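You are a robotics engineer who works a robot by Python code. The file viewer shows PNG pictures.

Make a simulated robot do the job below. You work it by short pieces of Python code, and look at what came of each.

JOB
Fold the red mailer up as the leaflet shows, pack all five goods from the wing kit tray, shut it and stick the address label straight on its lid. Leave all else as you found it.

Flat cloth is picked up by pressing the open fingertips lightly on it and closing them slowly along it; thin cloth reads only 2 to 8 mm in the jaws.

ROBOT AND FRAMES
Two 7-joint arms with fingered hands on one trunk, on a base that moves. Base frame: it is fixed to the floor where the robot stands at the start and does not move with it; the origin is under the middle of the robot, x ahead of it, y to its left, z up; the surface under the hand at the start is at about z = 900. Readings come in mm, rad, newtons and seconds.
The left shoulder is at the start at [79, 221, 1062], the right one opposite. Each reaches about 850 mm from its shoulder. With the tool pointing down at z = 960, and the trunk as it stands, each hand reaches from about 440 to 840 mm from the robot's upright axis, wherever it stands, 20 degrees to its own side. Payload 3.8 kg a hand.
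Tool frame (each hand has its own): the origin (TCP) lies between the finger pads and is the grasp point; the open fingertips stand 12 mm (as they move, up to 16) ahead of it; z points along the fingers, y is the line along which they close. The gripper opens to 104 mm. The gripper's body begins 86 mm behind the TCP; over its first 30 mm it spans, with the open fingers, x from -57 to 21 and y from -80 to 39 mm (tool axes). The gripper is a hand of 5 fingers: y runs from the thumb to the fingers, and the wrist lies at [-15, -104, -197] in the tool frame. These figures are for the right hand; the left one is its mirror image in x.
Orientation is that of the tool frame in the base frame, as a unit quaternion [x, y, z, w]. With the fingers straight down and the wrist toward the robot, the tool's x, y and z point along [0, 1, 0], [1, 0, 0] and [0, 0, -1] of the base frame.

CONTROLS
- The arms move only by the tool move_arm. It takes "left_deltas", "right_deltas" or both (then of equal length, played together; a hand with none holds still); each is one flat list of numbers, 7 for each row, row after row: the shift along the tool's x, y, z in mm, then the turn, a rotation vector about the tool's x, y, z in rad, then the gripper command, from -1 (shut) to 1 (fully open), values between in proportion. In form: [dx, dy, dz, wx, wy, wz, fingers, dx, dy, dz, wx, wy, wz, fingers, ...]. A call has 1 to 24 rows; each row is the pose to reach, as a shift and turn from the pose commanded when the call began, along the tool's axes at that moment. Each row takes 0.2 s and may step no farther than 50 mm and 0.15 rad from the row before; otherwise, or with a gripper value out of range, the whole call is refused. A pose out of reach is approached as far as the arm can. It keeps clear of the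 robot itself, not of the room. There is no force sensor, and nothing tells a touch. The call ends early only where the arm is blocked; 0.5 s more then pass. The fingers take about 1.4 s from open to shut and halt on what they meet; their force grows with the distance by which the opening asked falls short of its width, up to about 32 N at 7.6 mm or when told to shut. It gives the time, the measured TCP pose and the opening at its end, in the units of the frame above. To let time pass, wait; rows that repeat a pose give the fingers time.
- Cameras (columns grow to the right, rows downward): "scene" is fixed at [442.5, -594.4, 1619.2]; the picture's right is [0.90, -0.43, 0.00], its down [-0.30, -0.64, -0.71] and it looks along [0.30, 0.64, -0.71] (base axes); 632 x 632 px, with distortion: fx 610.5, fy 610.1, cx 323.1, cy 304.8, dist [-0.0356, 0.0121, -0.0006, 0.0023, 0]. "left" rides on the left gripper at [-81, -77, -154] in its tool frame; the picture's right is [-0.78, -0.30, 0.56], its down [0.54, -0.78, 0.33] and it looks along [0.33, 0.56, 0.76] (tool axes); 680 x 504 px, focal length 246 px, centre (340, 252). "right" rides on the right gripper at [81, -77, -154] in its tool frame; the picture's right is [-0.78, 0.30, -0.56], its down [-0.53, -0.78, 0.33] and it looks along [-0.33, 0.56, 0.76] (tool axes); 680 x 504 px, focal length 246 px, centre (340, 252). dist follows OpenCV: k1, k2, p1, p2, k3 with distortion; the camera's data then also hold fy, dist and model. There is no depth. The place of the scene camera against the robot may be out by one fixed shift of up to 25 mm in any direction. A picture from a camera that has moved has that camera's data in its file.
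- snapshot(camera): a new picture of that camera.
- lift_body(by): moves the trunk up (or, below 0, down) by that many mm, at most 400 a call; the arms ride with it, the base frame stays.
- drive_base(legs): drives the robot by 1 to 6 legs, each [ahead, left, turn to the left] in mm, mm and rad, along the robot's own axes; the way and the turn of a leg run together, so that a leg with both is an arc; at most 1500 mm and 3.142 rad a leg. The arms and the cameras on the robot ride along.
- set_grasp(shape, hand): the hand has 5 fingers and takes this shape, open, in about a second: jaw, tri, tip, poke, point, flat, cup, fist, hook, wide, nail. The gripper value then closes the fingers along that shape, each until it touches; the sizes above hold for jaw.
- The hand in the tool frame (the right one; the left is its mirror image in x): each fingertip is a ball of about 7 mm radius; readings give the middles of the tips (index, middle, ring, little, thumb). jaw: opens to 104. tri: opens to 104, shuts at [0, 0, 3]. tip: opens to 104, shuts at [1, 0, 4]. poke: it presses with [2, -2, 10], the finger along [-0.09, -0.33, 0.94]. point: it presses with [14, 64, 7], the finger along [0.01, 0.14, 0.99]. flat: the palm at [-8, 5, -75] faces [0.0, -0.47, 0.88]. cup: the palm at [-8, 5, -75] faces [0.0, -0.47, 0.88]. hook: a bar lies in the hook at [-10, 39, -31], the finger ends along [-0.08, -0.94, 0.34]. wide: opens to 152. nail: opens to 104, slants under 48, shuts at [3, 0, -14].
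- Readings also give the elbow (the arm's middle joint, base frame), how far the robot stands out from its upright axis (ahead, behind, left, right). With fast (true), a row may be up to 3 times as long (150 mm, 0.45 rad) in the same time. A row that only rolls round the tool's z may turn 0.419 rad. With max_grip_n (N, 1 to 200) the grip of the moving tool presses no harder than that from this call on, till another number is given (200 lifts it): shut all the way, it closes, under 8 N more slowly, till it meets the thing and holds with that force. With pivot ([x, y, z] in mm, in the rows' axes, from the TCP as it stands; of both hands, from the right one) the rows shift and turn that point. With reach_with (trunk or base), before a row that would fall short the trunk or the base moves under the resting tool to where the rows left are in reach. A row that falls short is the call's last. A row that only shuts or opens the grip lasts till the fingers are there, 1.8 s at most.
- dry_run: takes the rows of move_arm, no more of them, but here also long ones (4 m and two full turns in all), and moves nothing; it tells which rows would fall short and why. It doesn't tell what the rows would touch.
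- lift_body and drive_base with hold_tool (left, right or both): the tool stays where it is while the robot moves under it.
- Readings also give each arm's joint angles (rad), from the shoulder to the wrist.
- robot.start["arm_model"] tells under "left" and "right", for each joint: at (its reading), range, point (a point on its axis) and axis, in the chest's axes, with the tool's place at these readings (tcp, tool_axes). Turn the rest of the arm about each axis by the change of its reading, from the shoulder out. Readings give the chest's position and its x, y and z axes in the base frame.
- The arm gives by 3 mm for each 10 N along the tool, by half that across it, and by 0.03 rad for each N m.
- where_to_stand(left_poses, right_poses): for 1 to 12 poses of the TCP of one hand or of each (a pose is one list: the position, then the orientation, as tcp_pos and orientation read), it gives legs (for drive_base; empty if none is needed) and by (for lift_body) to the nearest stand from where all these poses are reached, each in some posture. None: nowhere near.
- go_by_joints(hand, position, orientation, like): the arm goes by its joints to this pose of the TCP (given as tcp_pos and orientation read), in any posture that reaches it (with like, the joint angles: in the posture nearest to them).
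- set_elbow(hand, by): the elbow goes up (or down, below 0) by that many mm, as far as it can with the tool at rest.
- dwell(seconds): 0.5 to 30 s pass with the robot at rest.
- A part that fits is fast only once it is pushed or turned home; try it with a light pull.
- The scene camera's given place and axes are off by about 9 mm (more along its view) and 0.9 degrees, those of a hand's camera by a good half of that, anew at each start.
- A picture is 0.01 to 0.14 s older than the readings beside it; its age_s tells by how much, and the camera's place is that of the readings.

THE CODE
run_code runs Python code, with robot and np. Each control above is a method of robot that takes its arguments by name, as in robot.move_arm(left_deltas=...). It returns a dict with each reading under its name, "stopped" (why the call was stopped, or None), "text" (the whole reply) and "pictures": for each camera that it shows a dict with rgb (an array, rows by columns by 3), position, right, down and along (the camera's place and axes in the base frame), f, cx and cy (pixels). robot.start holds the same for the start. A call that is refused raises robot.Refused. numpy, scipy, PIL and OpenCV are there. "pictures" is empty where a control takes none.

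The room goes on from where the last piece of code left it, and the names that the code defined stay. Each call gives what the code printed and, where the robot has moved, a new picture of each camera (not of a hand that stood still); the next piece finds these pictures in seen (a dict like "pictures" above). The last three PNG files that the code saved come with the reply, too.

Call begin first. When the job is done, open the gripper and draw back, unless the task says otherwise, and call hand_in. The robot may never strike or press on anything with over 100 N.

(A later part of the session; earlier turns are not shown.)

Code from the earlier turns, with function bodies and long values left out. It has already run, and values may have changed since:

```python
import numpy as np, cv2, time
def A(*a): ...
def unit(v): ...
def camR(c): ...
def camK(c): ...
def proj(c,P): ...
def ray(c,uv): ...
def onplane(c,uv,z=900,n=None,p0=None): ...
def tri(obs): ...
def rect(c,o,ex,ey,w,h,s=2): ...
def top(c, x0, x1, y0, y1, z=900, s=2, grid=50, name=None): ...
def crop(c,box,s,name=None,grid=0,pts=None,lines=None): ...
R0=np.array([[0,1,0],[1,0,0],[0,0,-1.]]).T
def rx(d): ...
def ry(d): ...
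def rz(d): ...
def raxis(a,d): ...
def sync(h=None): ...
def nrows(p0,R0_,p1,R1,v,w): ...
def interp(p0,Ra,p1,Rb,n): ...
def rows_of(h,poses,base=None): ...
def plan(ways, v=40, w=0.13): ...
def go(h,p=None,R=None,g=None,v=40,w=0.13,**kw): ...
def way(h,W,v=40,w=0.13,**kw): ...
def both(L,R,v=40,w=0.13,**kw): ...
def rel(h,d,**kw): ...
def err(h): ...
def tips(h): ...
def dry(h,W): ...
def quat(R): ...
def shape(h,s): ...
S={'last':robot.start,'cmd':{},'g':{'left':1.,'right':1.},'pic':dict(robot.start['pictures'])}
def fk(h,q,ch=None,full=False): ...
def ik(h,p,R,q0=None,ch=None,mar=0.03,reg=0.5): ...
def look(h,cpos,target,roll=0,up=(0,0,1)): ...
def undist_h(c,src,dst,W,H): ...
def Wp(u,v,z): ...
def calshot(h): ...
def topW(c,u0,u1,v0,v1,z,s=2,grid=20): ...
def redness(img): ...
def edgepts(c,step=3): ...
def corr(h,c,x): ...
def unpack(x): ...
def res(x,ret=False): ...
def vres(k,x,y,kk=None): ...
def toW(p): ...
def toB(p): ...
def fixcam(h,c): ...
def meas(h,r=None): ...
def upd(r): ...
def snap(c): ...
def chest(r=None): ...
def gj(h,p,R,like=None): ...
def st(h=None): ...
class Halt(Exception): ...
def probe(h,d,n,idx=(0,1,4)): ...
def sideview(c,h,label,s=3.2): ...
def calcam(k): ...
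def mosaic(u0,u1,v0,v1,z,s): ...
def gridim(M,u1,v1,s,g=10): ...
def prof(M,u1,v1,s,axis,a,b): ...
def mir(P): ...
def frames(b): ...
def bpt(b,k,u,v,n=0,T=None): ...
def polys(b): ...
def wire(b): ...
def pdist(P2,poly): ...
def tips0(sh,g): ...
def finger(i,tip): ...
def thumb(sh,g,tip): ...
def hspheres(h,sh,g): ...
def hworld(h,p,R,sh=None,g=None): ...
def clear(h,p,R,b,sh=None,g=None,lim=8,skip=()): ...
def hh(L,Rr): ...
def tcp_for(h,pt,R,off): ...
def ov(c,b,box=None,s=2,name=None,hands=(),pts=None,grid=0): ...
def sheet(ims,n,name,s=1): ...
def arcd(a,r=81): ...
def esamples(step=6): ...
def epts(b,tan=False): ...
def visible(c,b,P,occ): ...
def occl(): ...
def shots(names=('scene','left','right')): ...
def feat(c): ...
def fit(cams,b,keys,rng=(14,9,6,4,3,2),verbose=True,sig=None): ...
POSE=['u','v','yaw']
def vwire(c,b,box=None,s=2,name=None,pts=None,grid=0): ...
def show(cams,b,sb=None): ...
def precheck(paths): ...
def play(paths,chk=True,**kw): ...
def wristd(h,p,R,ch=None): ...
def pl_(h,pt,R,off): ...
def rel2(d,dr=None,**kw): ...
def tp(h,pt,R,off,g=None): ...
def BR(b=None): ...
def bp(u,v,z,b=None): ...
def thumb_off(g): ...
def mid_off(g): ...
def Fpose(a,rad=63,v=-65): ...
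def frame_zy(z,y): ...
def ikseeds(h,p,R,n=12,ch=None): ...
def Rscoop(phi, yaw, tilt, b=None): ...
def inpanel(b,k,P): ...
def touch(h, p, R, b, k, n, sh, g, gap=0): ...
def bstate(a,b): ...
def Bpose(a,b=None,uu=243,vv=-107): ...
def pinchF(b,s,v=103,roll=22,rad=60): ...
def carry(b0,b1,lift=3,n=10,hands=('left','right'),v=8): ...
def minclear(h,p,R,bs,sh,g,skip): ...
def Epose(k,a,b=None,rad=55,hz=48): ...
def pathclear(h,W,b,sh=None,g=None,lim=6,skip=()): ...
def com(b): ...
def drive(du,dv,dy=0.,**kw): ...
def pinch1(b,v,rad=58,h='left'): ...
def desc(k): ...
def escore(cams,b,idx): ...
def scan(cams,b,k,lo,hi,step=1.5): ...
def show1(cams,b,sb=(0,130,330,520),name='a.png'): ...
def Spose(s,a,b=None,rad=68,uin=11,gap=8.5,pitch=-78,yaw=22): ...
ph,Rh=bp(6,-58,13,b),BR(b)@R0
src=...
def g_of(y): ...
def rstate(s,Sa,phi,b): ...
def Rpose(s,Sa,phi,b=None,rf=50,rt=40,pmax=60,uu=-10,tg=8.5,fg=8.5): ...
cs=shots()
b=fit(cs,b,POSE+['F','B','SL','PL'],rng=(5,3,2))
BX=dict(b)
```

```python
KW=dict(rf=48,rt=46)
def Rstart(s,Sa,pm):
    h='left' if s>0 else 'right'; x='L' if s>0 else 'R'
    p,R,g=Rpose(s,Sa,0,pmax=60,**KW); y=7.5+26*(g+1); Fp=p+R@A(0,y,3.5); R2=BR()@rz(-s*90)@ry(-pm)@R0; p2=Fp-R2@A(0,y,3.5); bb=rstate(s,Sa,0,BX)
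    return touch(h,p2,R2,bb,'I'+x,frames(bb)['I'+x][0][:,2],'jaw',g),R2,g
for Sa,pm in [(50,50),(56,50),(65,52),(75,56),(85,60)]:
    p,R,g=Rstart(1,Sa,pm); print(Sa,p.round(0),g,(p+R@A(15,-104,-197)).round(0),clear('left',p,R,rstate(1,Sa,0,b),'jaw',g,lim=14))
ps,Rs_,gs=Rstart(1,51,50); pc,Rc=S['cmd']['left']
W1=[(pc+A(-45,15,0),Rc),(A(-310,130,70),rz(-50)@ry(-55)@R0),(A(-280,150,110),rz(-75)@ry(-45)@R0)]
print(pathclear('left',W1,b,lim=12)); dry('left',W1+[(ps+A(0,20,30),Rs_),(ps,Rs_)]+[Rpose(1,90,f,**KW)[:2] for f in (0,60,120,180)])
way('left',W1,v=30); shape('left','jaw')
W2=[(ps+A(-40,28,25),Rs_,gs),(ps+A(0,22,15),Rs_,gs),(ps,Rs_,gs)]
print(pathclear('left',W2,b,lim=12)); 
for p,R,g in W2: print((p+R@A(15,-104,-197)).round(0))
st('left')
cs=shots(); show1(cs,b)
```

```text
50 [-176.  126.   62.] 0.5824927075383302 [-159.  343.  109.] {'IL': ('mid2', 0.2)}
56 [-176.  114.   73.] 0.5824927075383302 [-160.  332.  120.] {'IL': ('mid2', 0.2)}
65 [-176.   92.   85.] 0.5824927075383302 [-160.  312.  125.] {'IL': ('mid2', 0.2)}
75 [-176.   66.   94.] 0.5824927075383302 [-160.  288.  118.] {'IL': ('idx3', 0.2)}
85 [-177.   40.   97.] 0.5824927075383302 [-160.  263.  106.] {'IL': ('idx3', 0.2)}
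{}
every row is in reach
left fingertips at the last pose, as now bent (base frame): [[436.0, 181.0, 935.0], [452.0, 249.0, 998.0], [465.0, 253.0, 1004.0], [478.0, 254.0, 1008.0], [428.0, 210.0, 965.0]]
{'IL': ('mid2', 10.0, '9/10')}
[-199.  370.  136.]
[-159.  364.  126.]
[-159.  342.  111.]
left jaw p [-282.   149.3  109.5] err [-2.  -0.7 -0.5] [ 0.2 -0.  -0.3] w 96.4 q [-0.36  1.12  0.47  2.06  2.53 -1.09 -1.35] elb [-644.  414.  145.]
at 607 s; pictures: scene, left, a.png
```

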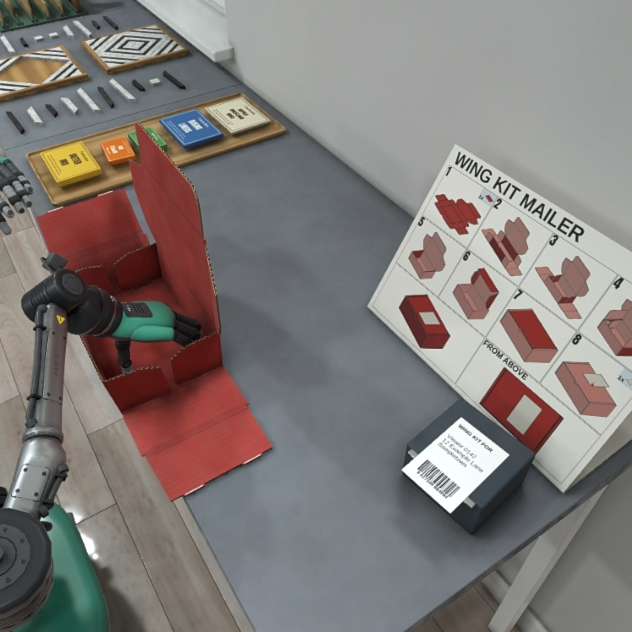

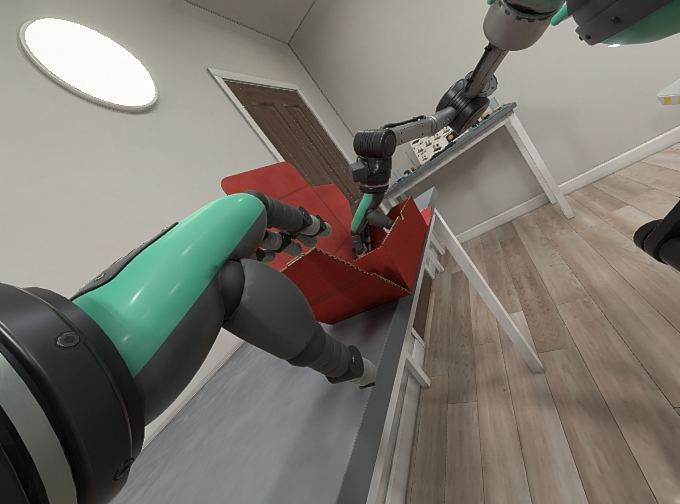

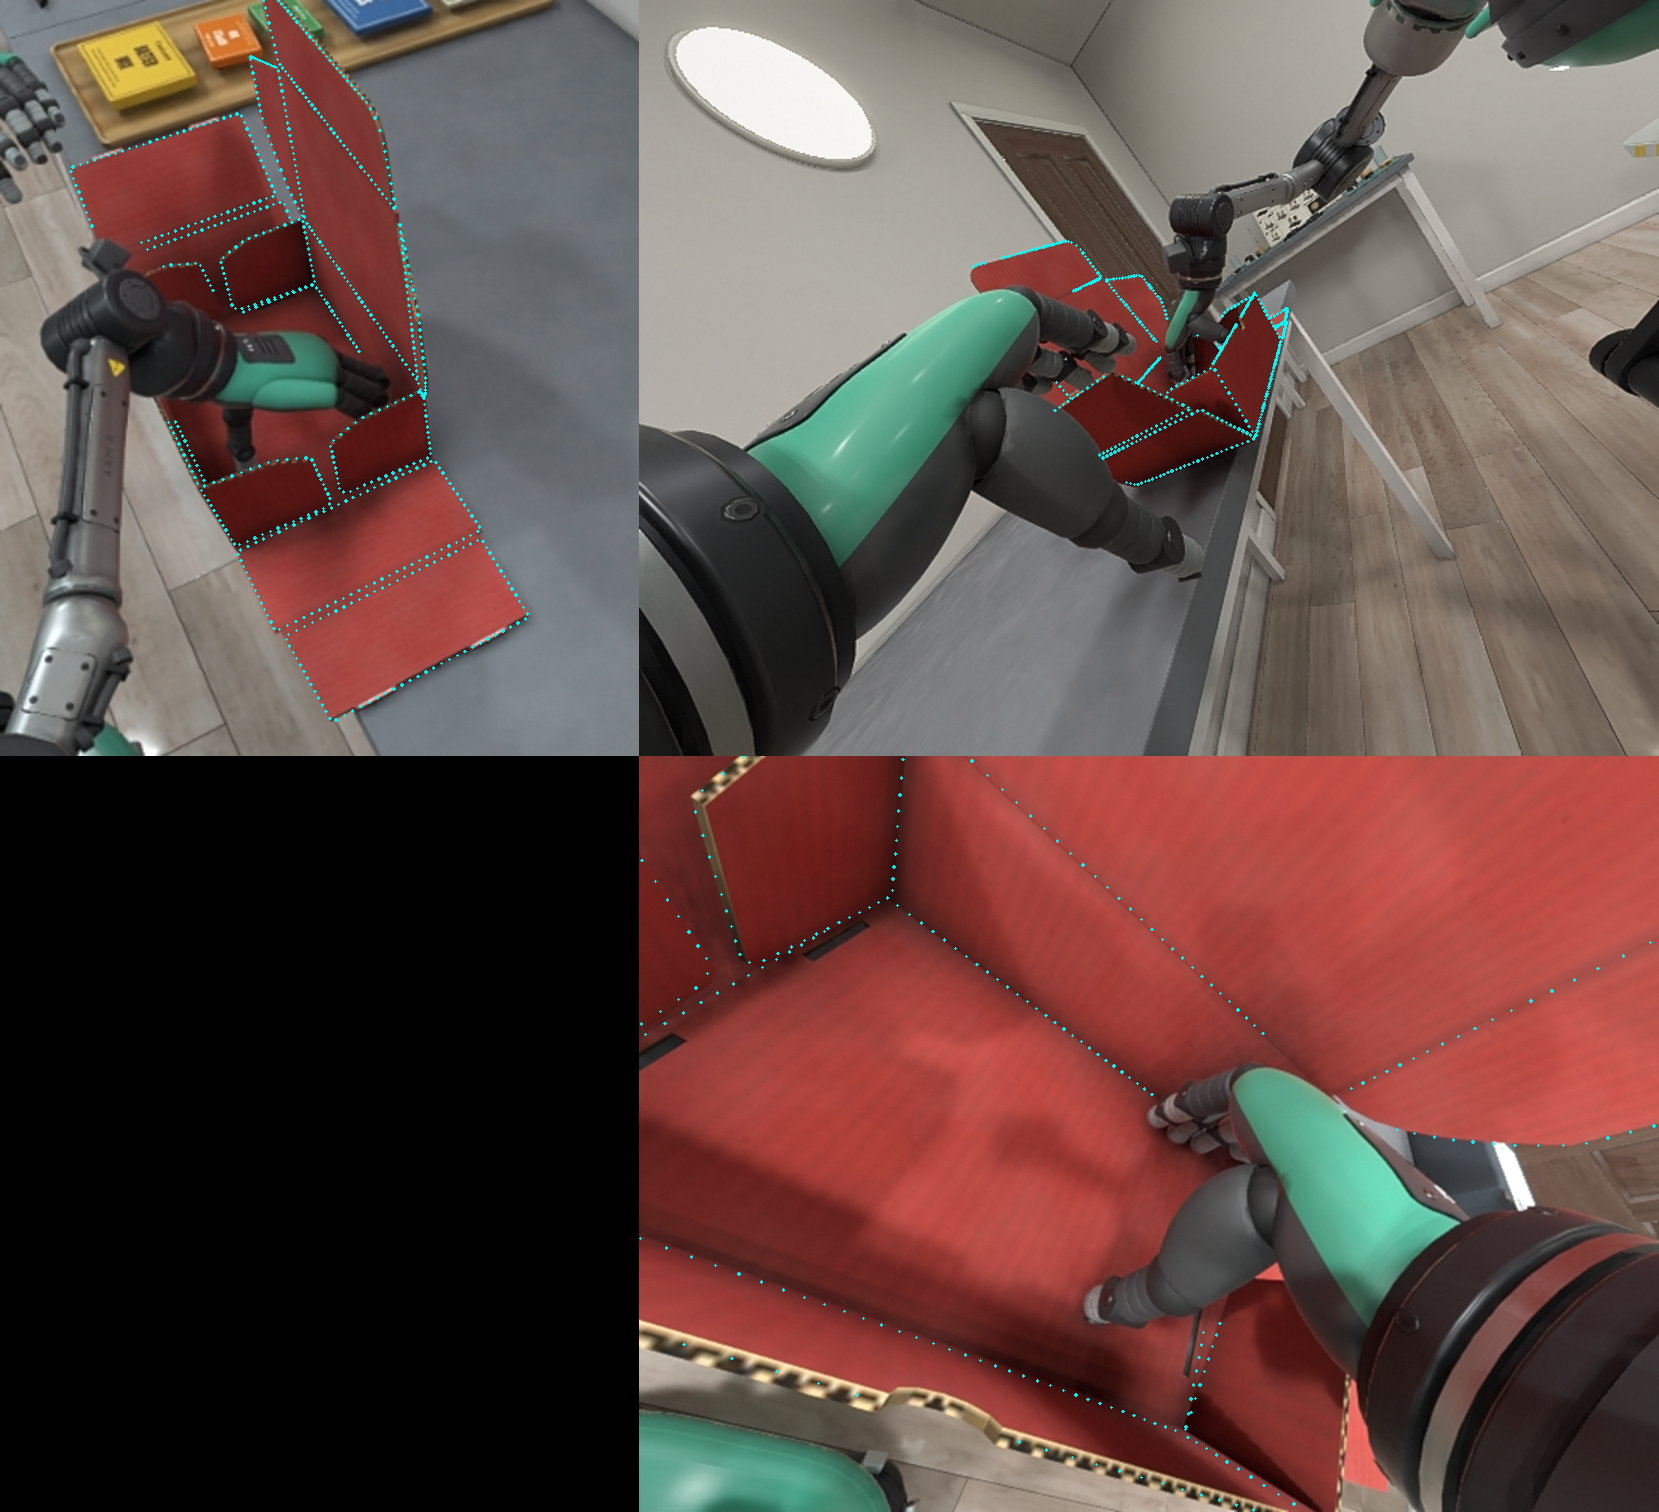

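```python
way('left',W2,v=20)
way('left',[Rstart(1,Sa,pm) for Sa,pm in [(56,50),(65,52),(75,56),(85,60)]]+[Rpose(1,90,f,**KW) for f in (0,10,20,30,40,50)],v=8)
st(); print(S['last']['left_fingertips'])
cs=shots(); b=rstate(1,90,45,b); b=scan(cs,b,'IL',-20,50); b=fit(cs,b,POSE+['F','B','SL','PL','IL'],rng=(5,3,2)); show1(cs,b)
```

```text
left jaw p [-176.6  -14.    85.7] err [ 0.4  0.5 -1.4] [-0.2  0.  -0.1] w 83.3 q [ 0.61  0.59 -0.43  1.54  2.34 -1.23 -1.4 ] elb [-471.  299.   50.]
right jaw p [-162.3 -191.7   14.9] err [ 0.1 -2.  10.9] [ 0.1 -1.1 -0.1] w 89.6 q [ 1.19  0.85 -1.18  2.12  0.67 -1.47  1.17] elb [-416. -496.  164.]
[[-6.0, 47.5, 4.2], [11.4, 49.2, 4.1], [26.5, 48.9, 0.4], [43.4, 48.9, -15.0], [0.0, -48.9, 2.6]]
scan IL 26.5 peak/median 2.1
fit u=-167.7 v=-132.2 yaw=-0.4 F=84.2 B=87.6 SL=87.9(?1) PL=23.9(?13) IL=27.9(?13) rms 0.16
at 620 s; pictures: scene, left, a.png
```

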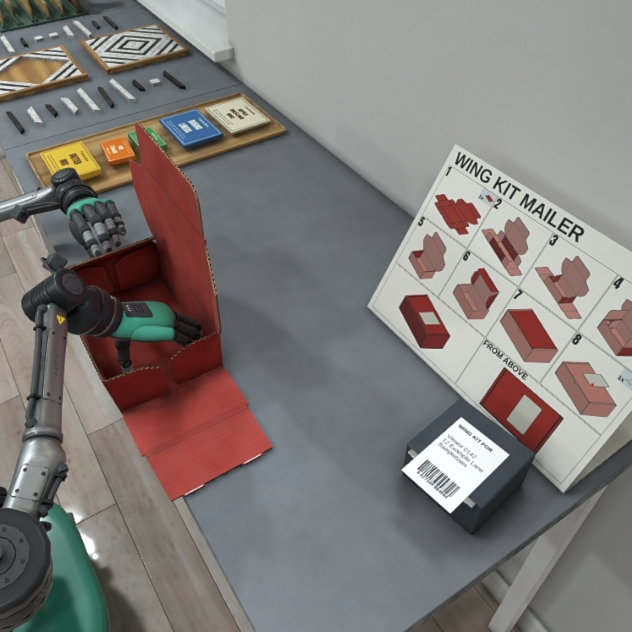

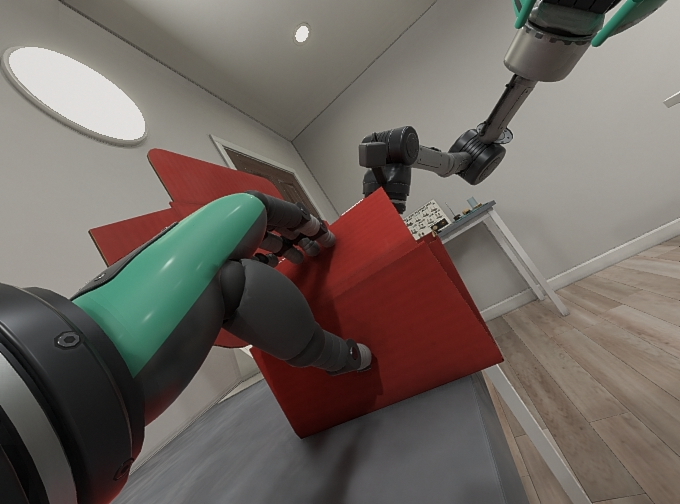

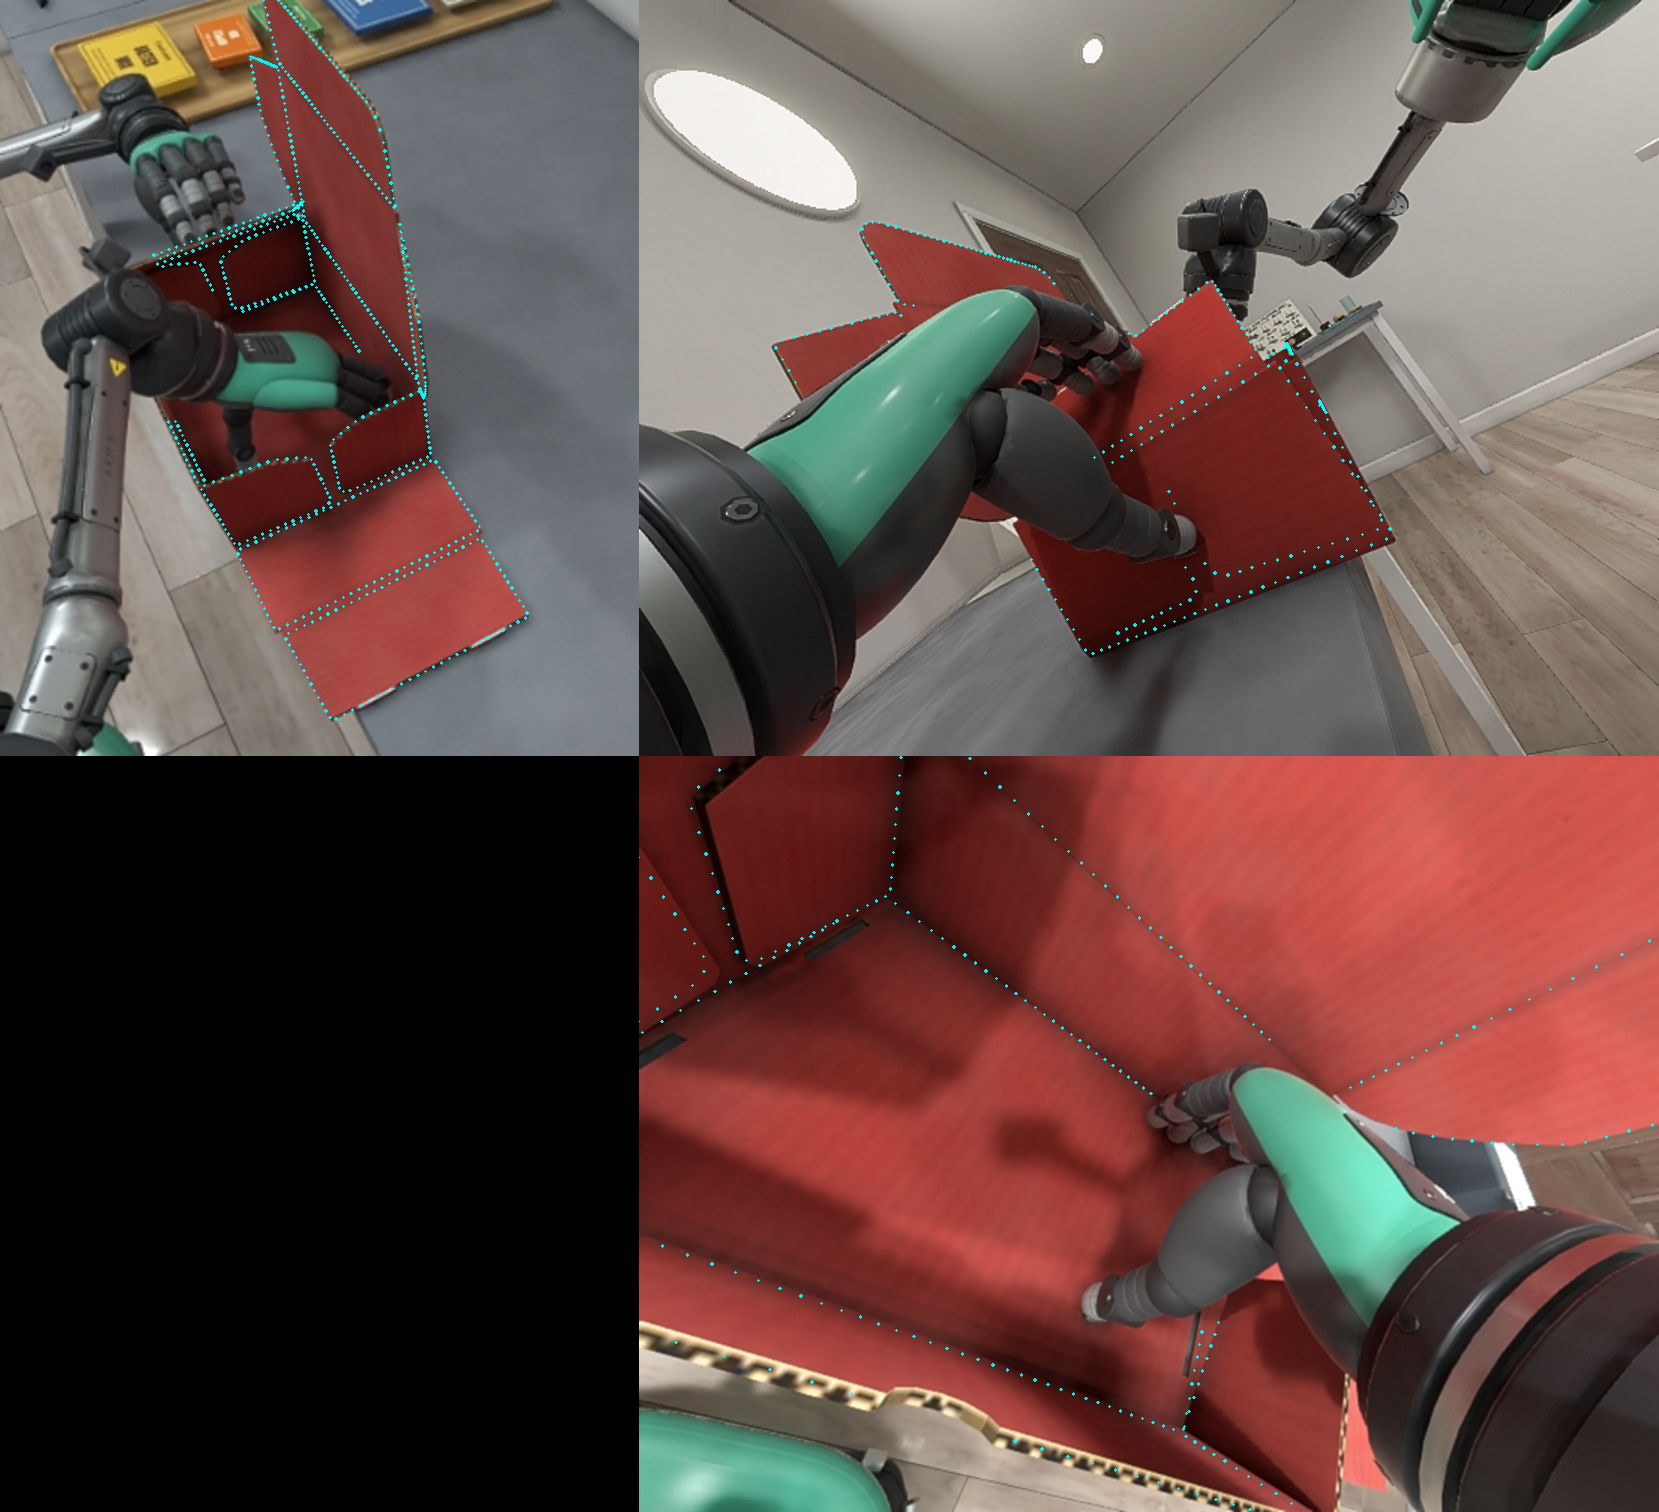

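```python
way('left',[Rpose(1,90,f,**KW) for f in (60,70,80,90,100,110,120)],v=9)
st(); print(S['last']['left_fingertips'])
cs=shots(); b=rstate(1,90,118,b); b=scan(cs,b,'IL',30,80); b=fit(cs,b,POSE+['F','B','SL','IL'],rng=(5,3,2)); show1(cs,b)
```

```text
left jaw p [-176.8  -27.4   58.1] err [0.3 0.1 0.9] [ 0.  -0.1  0. ] w 53.7 q [ 0.89  0.71 -0.7   1.67  1.94 -1.18 -1.03] elb [-433.  322.  108.]
right jaw p [-162.3 -191.6   15. ] err [ 0.1 -1.9 11. ] [ 0.1 -1.1  0.1] w 89.9 q [ 1.19  0.85 -1.18  2.12  0.67 -1.47  1.17] elb [-416. -496.  164.]
[[-4.9, 33.4, 4.3], [11.0, 35.1, 4.1], [26.6, 31.6, 0.2], [42.6, 31.6, -12.3], [0.3, -34.1, 3.5]]
scan IL 48.0 peak/median 1.6
fit u=-167.7 v=-131.8 yaw=-0.4 F=84.5 B=87.5 SL=90.4 IL=46.6(?3) rms 0.17
at 624 s; pictures: scene, left, a.png
```

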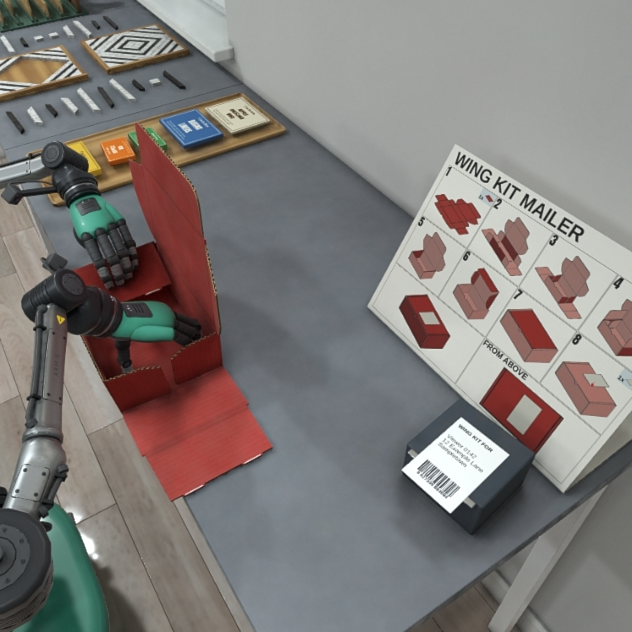

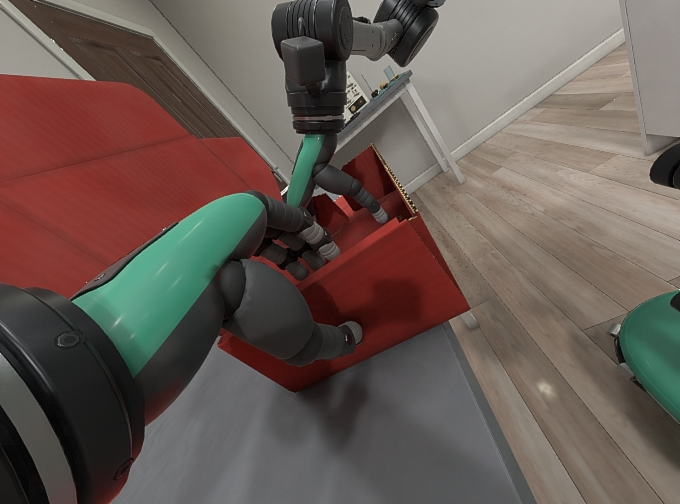

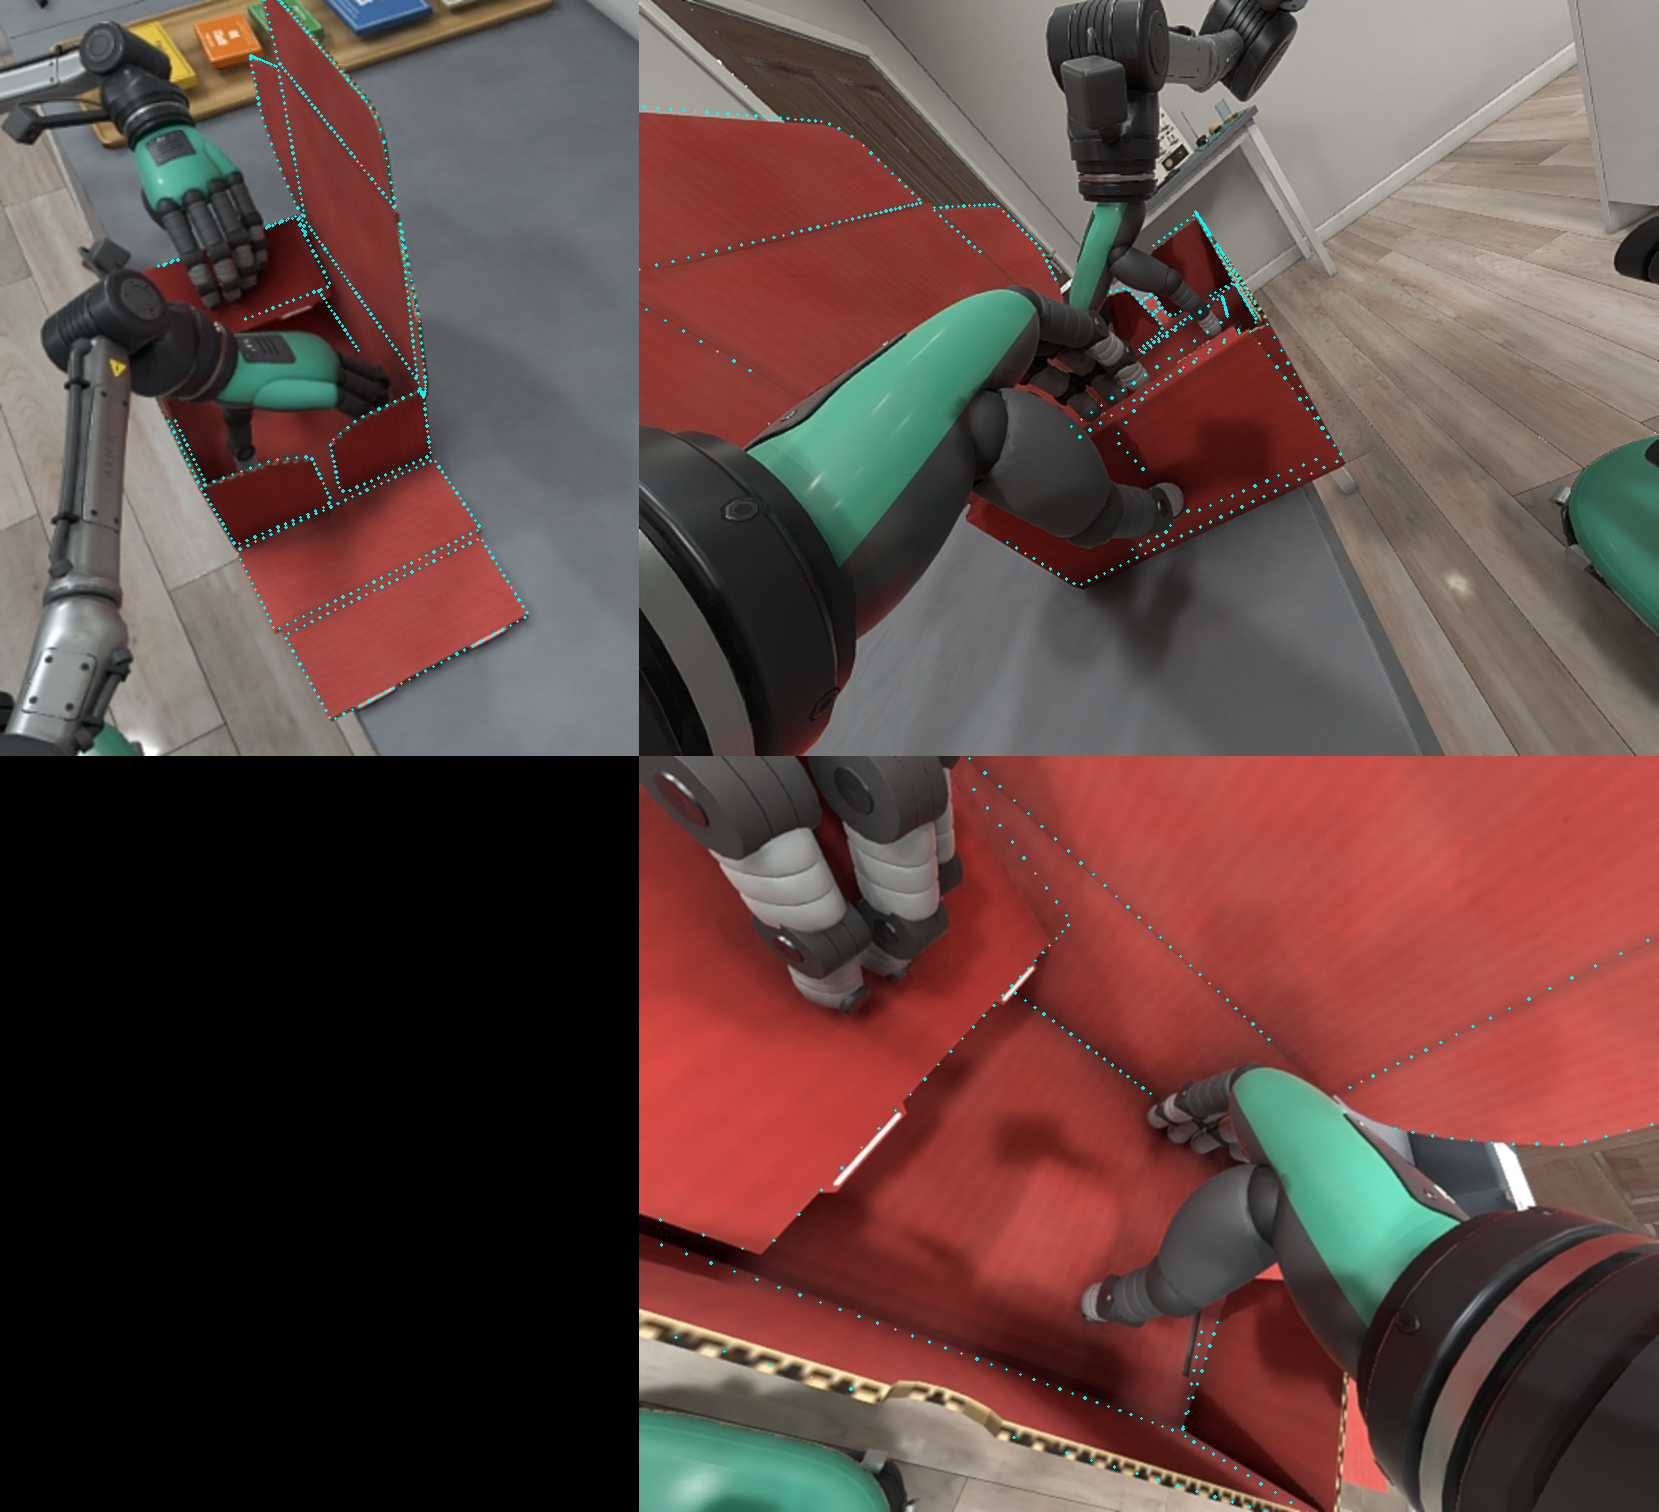

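```python
way('left',[Rpose(1,90,f,**KW) for f in (130,140,150,160,168)],v=9)
st(); print(S['last']['left_fingertips'])
cs=shots(); b=rstate(1,90,160,b); b=scan(cs,b,'IL',50,100); b=fit(cs,b,POSE+['F','B','SL','IL'],rng=(5,3,2)); show1(cs,b)
crop(cs[2],(0,0,340,300),3,'b.png')
```

```text
left jaw p [-176.3  -17.4   41.7] err [ 0.7 -1.7 -0.3] [ 0.2  0.  -0.1] w 33.3 q [ 1.16  0.67 -0.94  1.69  1.64 -1.36 -0.74] elb [-396.  308.  146.]
right jaw p [-162.2 -191.7   14.8] err [ 0.2 -2.  10.8] [ 0.3 -1.   0.1] w 89.5 q [ 1.19  0.84 -1.18  2.12  0.67 -1.47  1.17] elb [-420. -497.  166.]
[[-5.0, 22.1, 3.8], [11.1, 24.2, 4.6], [27.1, 28.4, 0.3], [43.1, 22.2, -12.3], [0.2, -20.3, 2.4]]
scan IL 74.0 peak/median 2.2
fit u=-167.9 v=-131.9 yaw=-0.4 F=85.3 B=87.5 SL=88.5 IL=73.5 rms 0.17
at 628 s; pictures: scene, left, a.png, b.png
```

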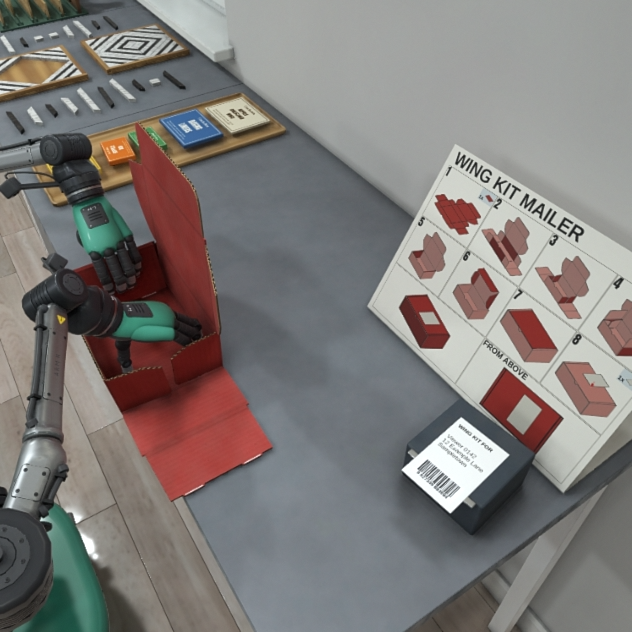

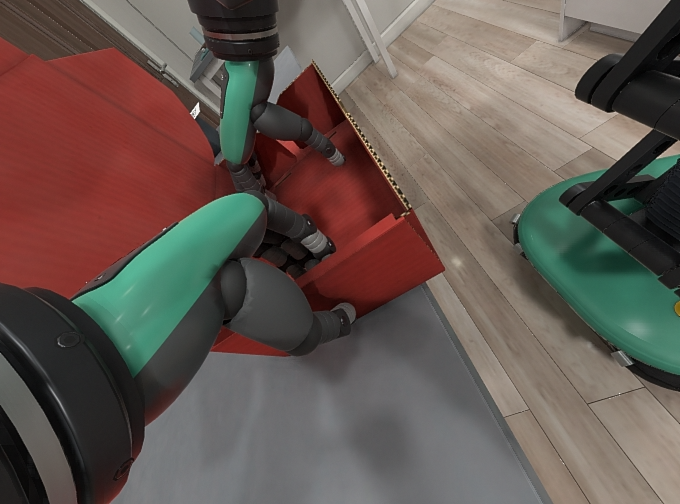

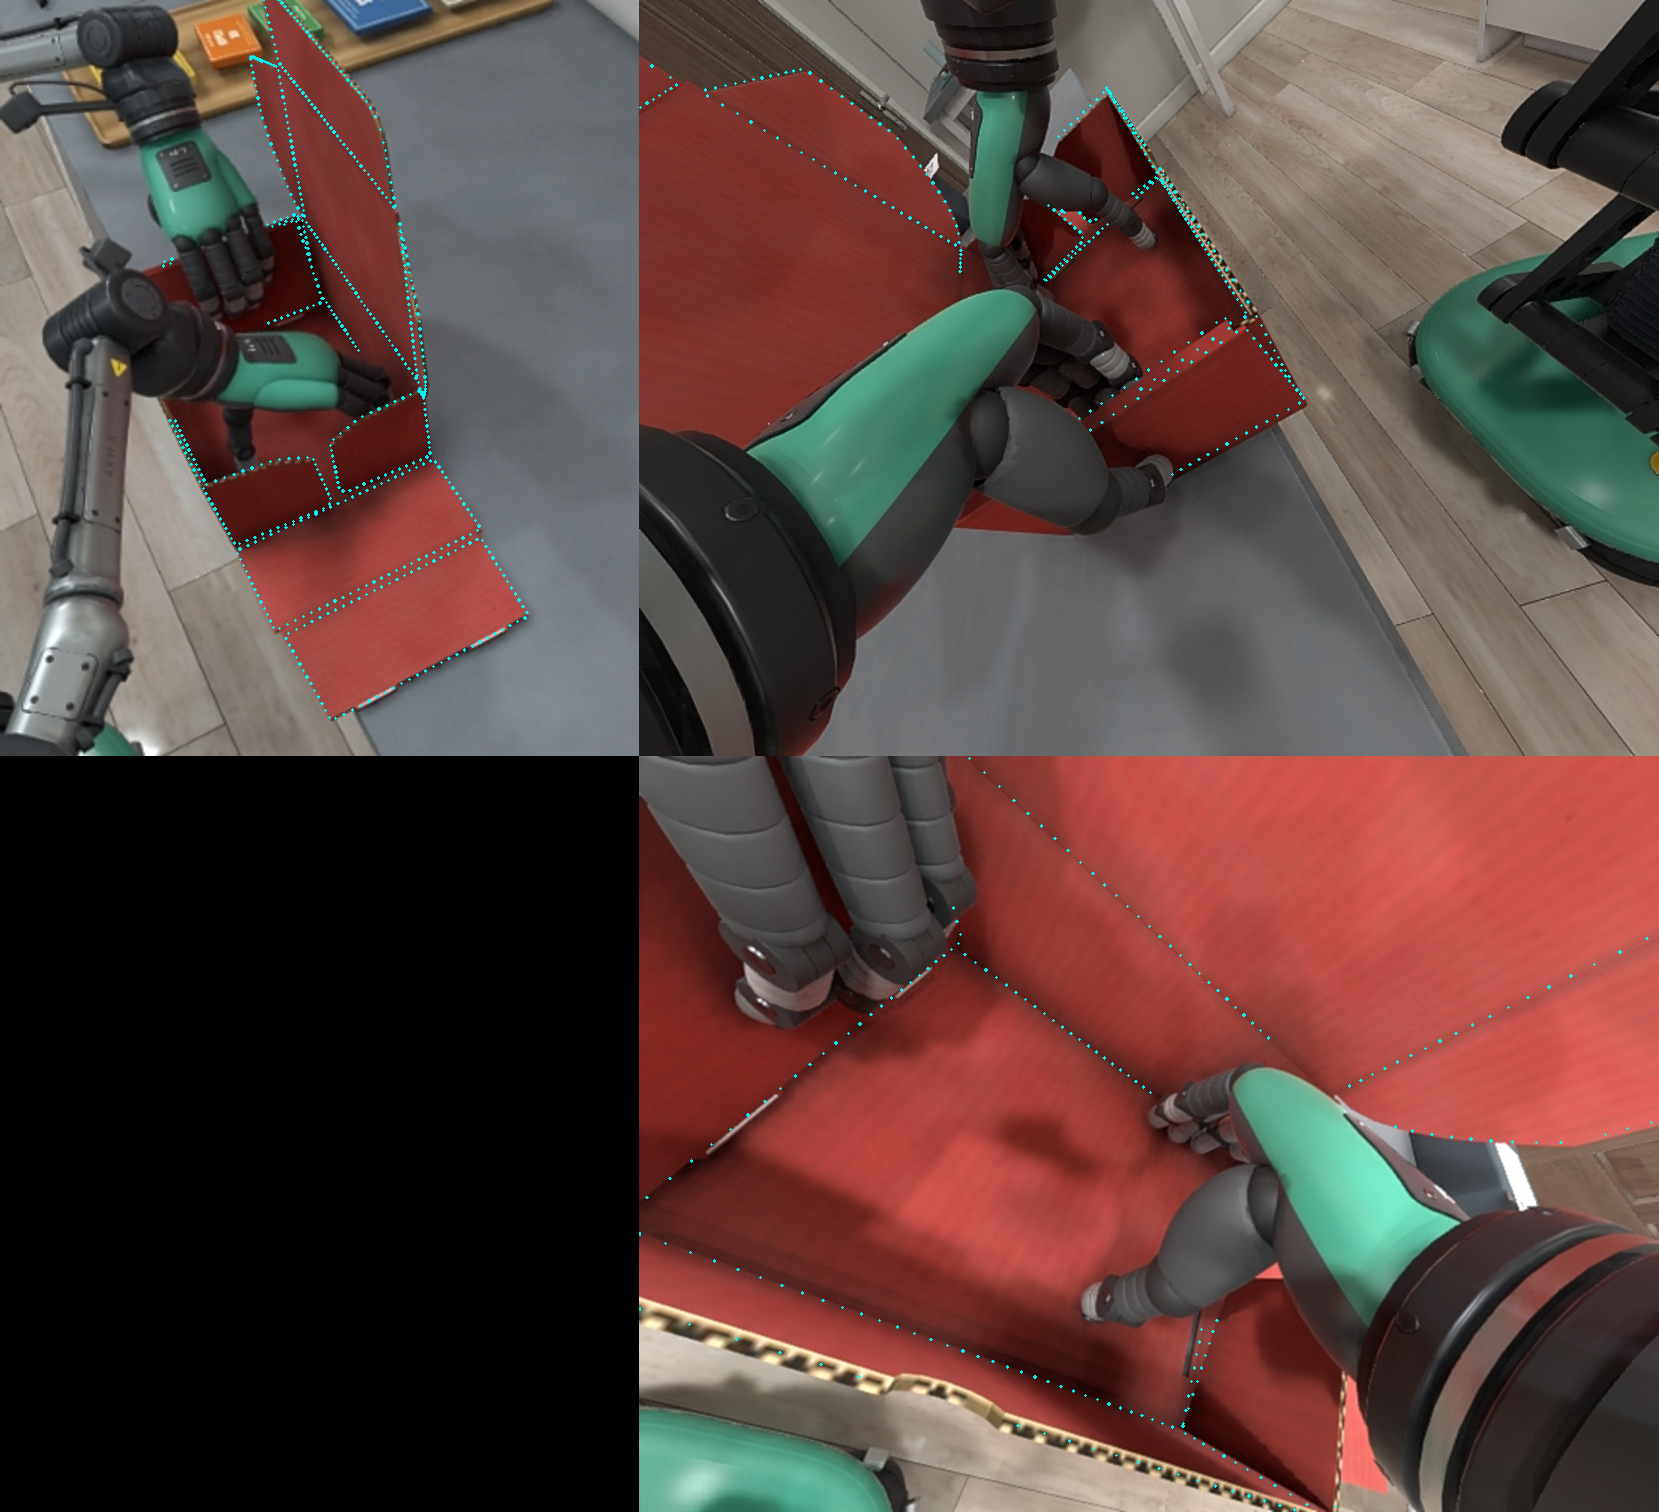

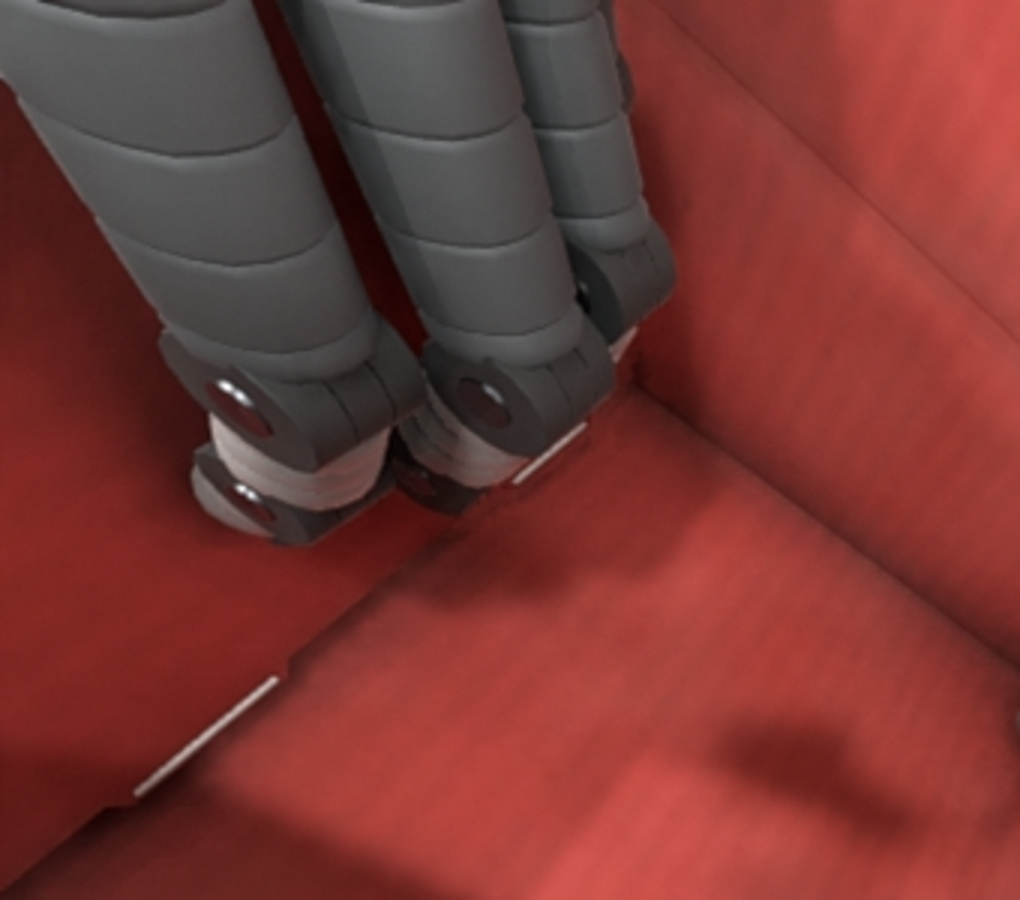

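```python
KW2=dict(rf=48,rt=48)
p,R,g=Rpose(1,90,180,**KW2); print(p,g)
p1,R1,g1=Rpose(1,90,176,**KW)
way('left',[(p1,R1,-0.76),(p,R,-0.88)],v=9)
print(S['last']['left_width'],S['last']['left_fingertips'])
go('left',g=-1); st(); print(S['last']['left_fingertips'])
cs=shots(); b=rstate(1,90,176,b); b=scan(cs,b,'IL',60,100,1); b=fit(cs,b,POSE+['F','B','SL','IL'],rng=(4,3,2)); show1(cs,b)
crop(cs[2],(0,0,340,300),3,'b.png')
```

```text
[-176.961  -11.013   39.2  ] -0.8249999999999996
18.6 [[-6.5, 17.4, 4.3], [10.9, 17.2, 3.8], [27.0, 16.8, -0.9], [42.4, 12.5, -12.4], [-1.2, -15.2, 2.2]]
left jaw p [-177.2  -14.1   43.1] err [-0.2 -3.1  3.9] [-0.6 -0.3 -0.4] w 17.1 q [ 1.17  0.67 -0.95  1.69  1.62 -1.38 -0.73] elb [-391.  308.  150.]
right jaw p [-162.  -191.4   14.9] err [ 0.4 -1.8 10.9] [ 0.2 -1.1  0.3] w 89.3 q [ 1.19  0.84 -1.18  2.12  0.67 -1.47  1.17] elb [-422. -497.  164.]
[[-6.9, 17.3, 3.7], [10.9, 17.2, 3.8], [28.0, 17.1, 0.3], [42.4, 12.5, -12.4], [-0.9, -14.0, 2.4]]
scan IL 73.0 peak/median 1.9
fit u=-167.8 v=-131.8 yaw=-0.4 F=85.6 B=87.5 SL=89.7 IL=73.2 rms 0.16
at 631 s; pictures: scene, left, a.png, b.png
```

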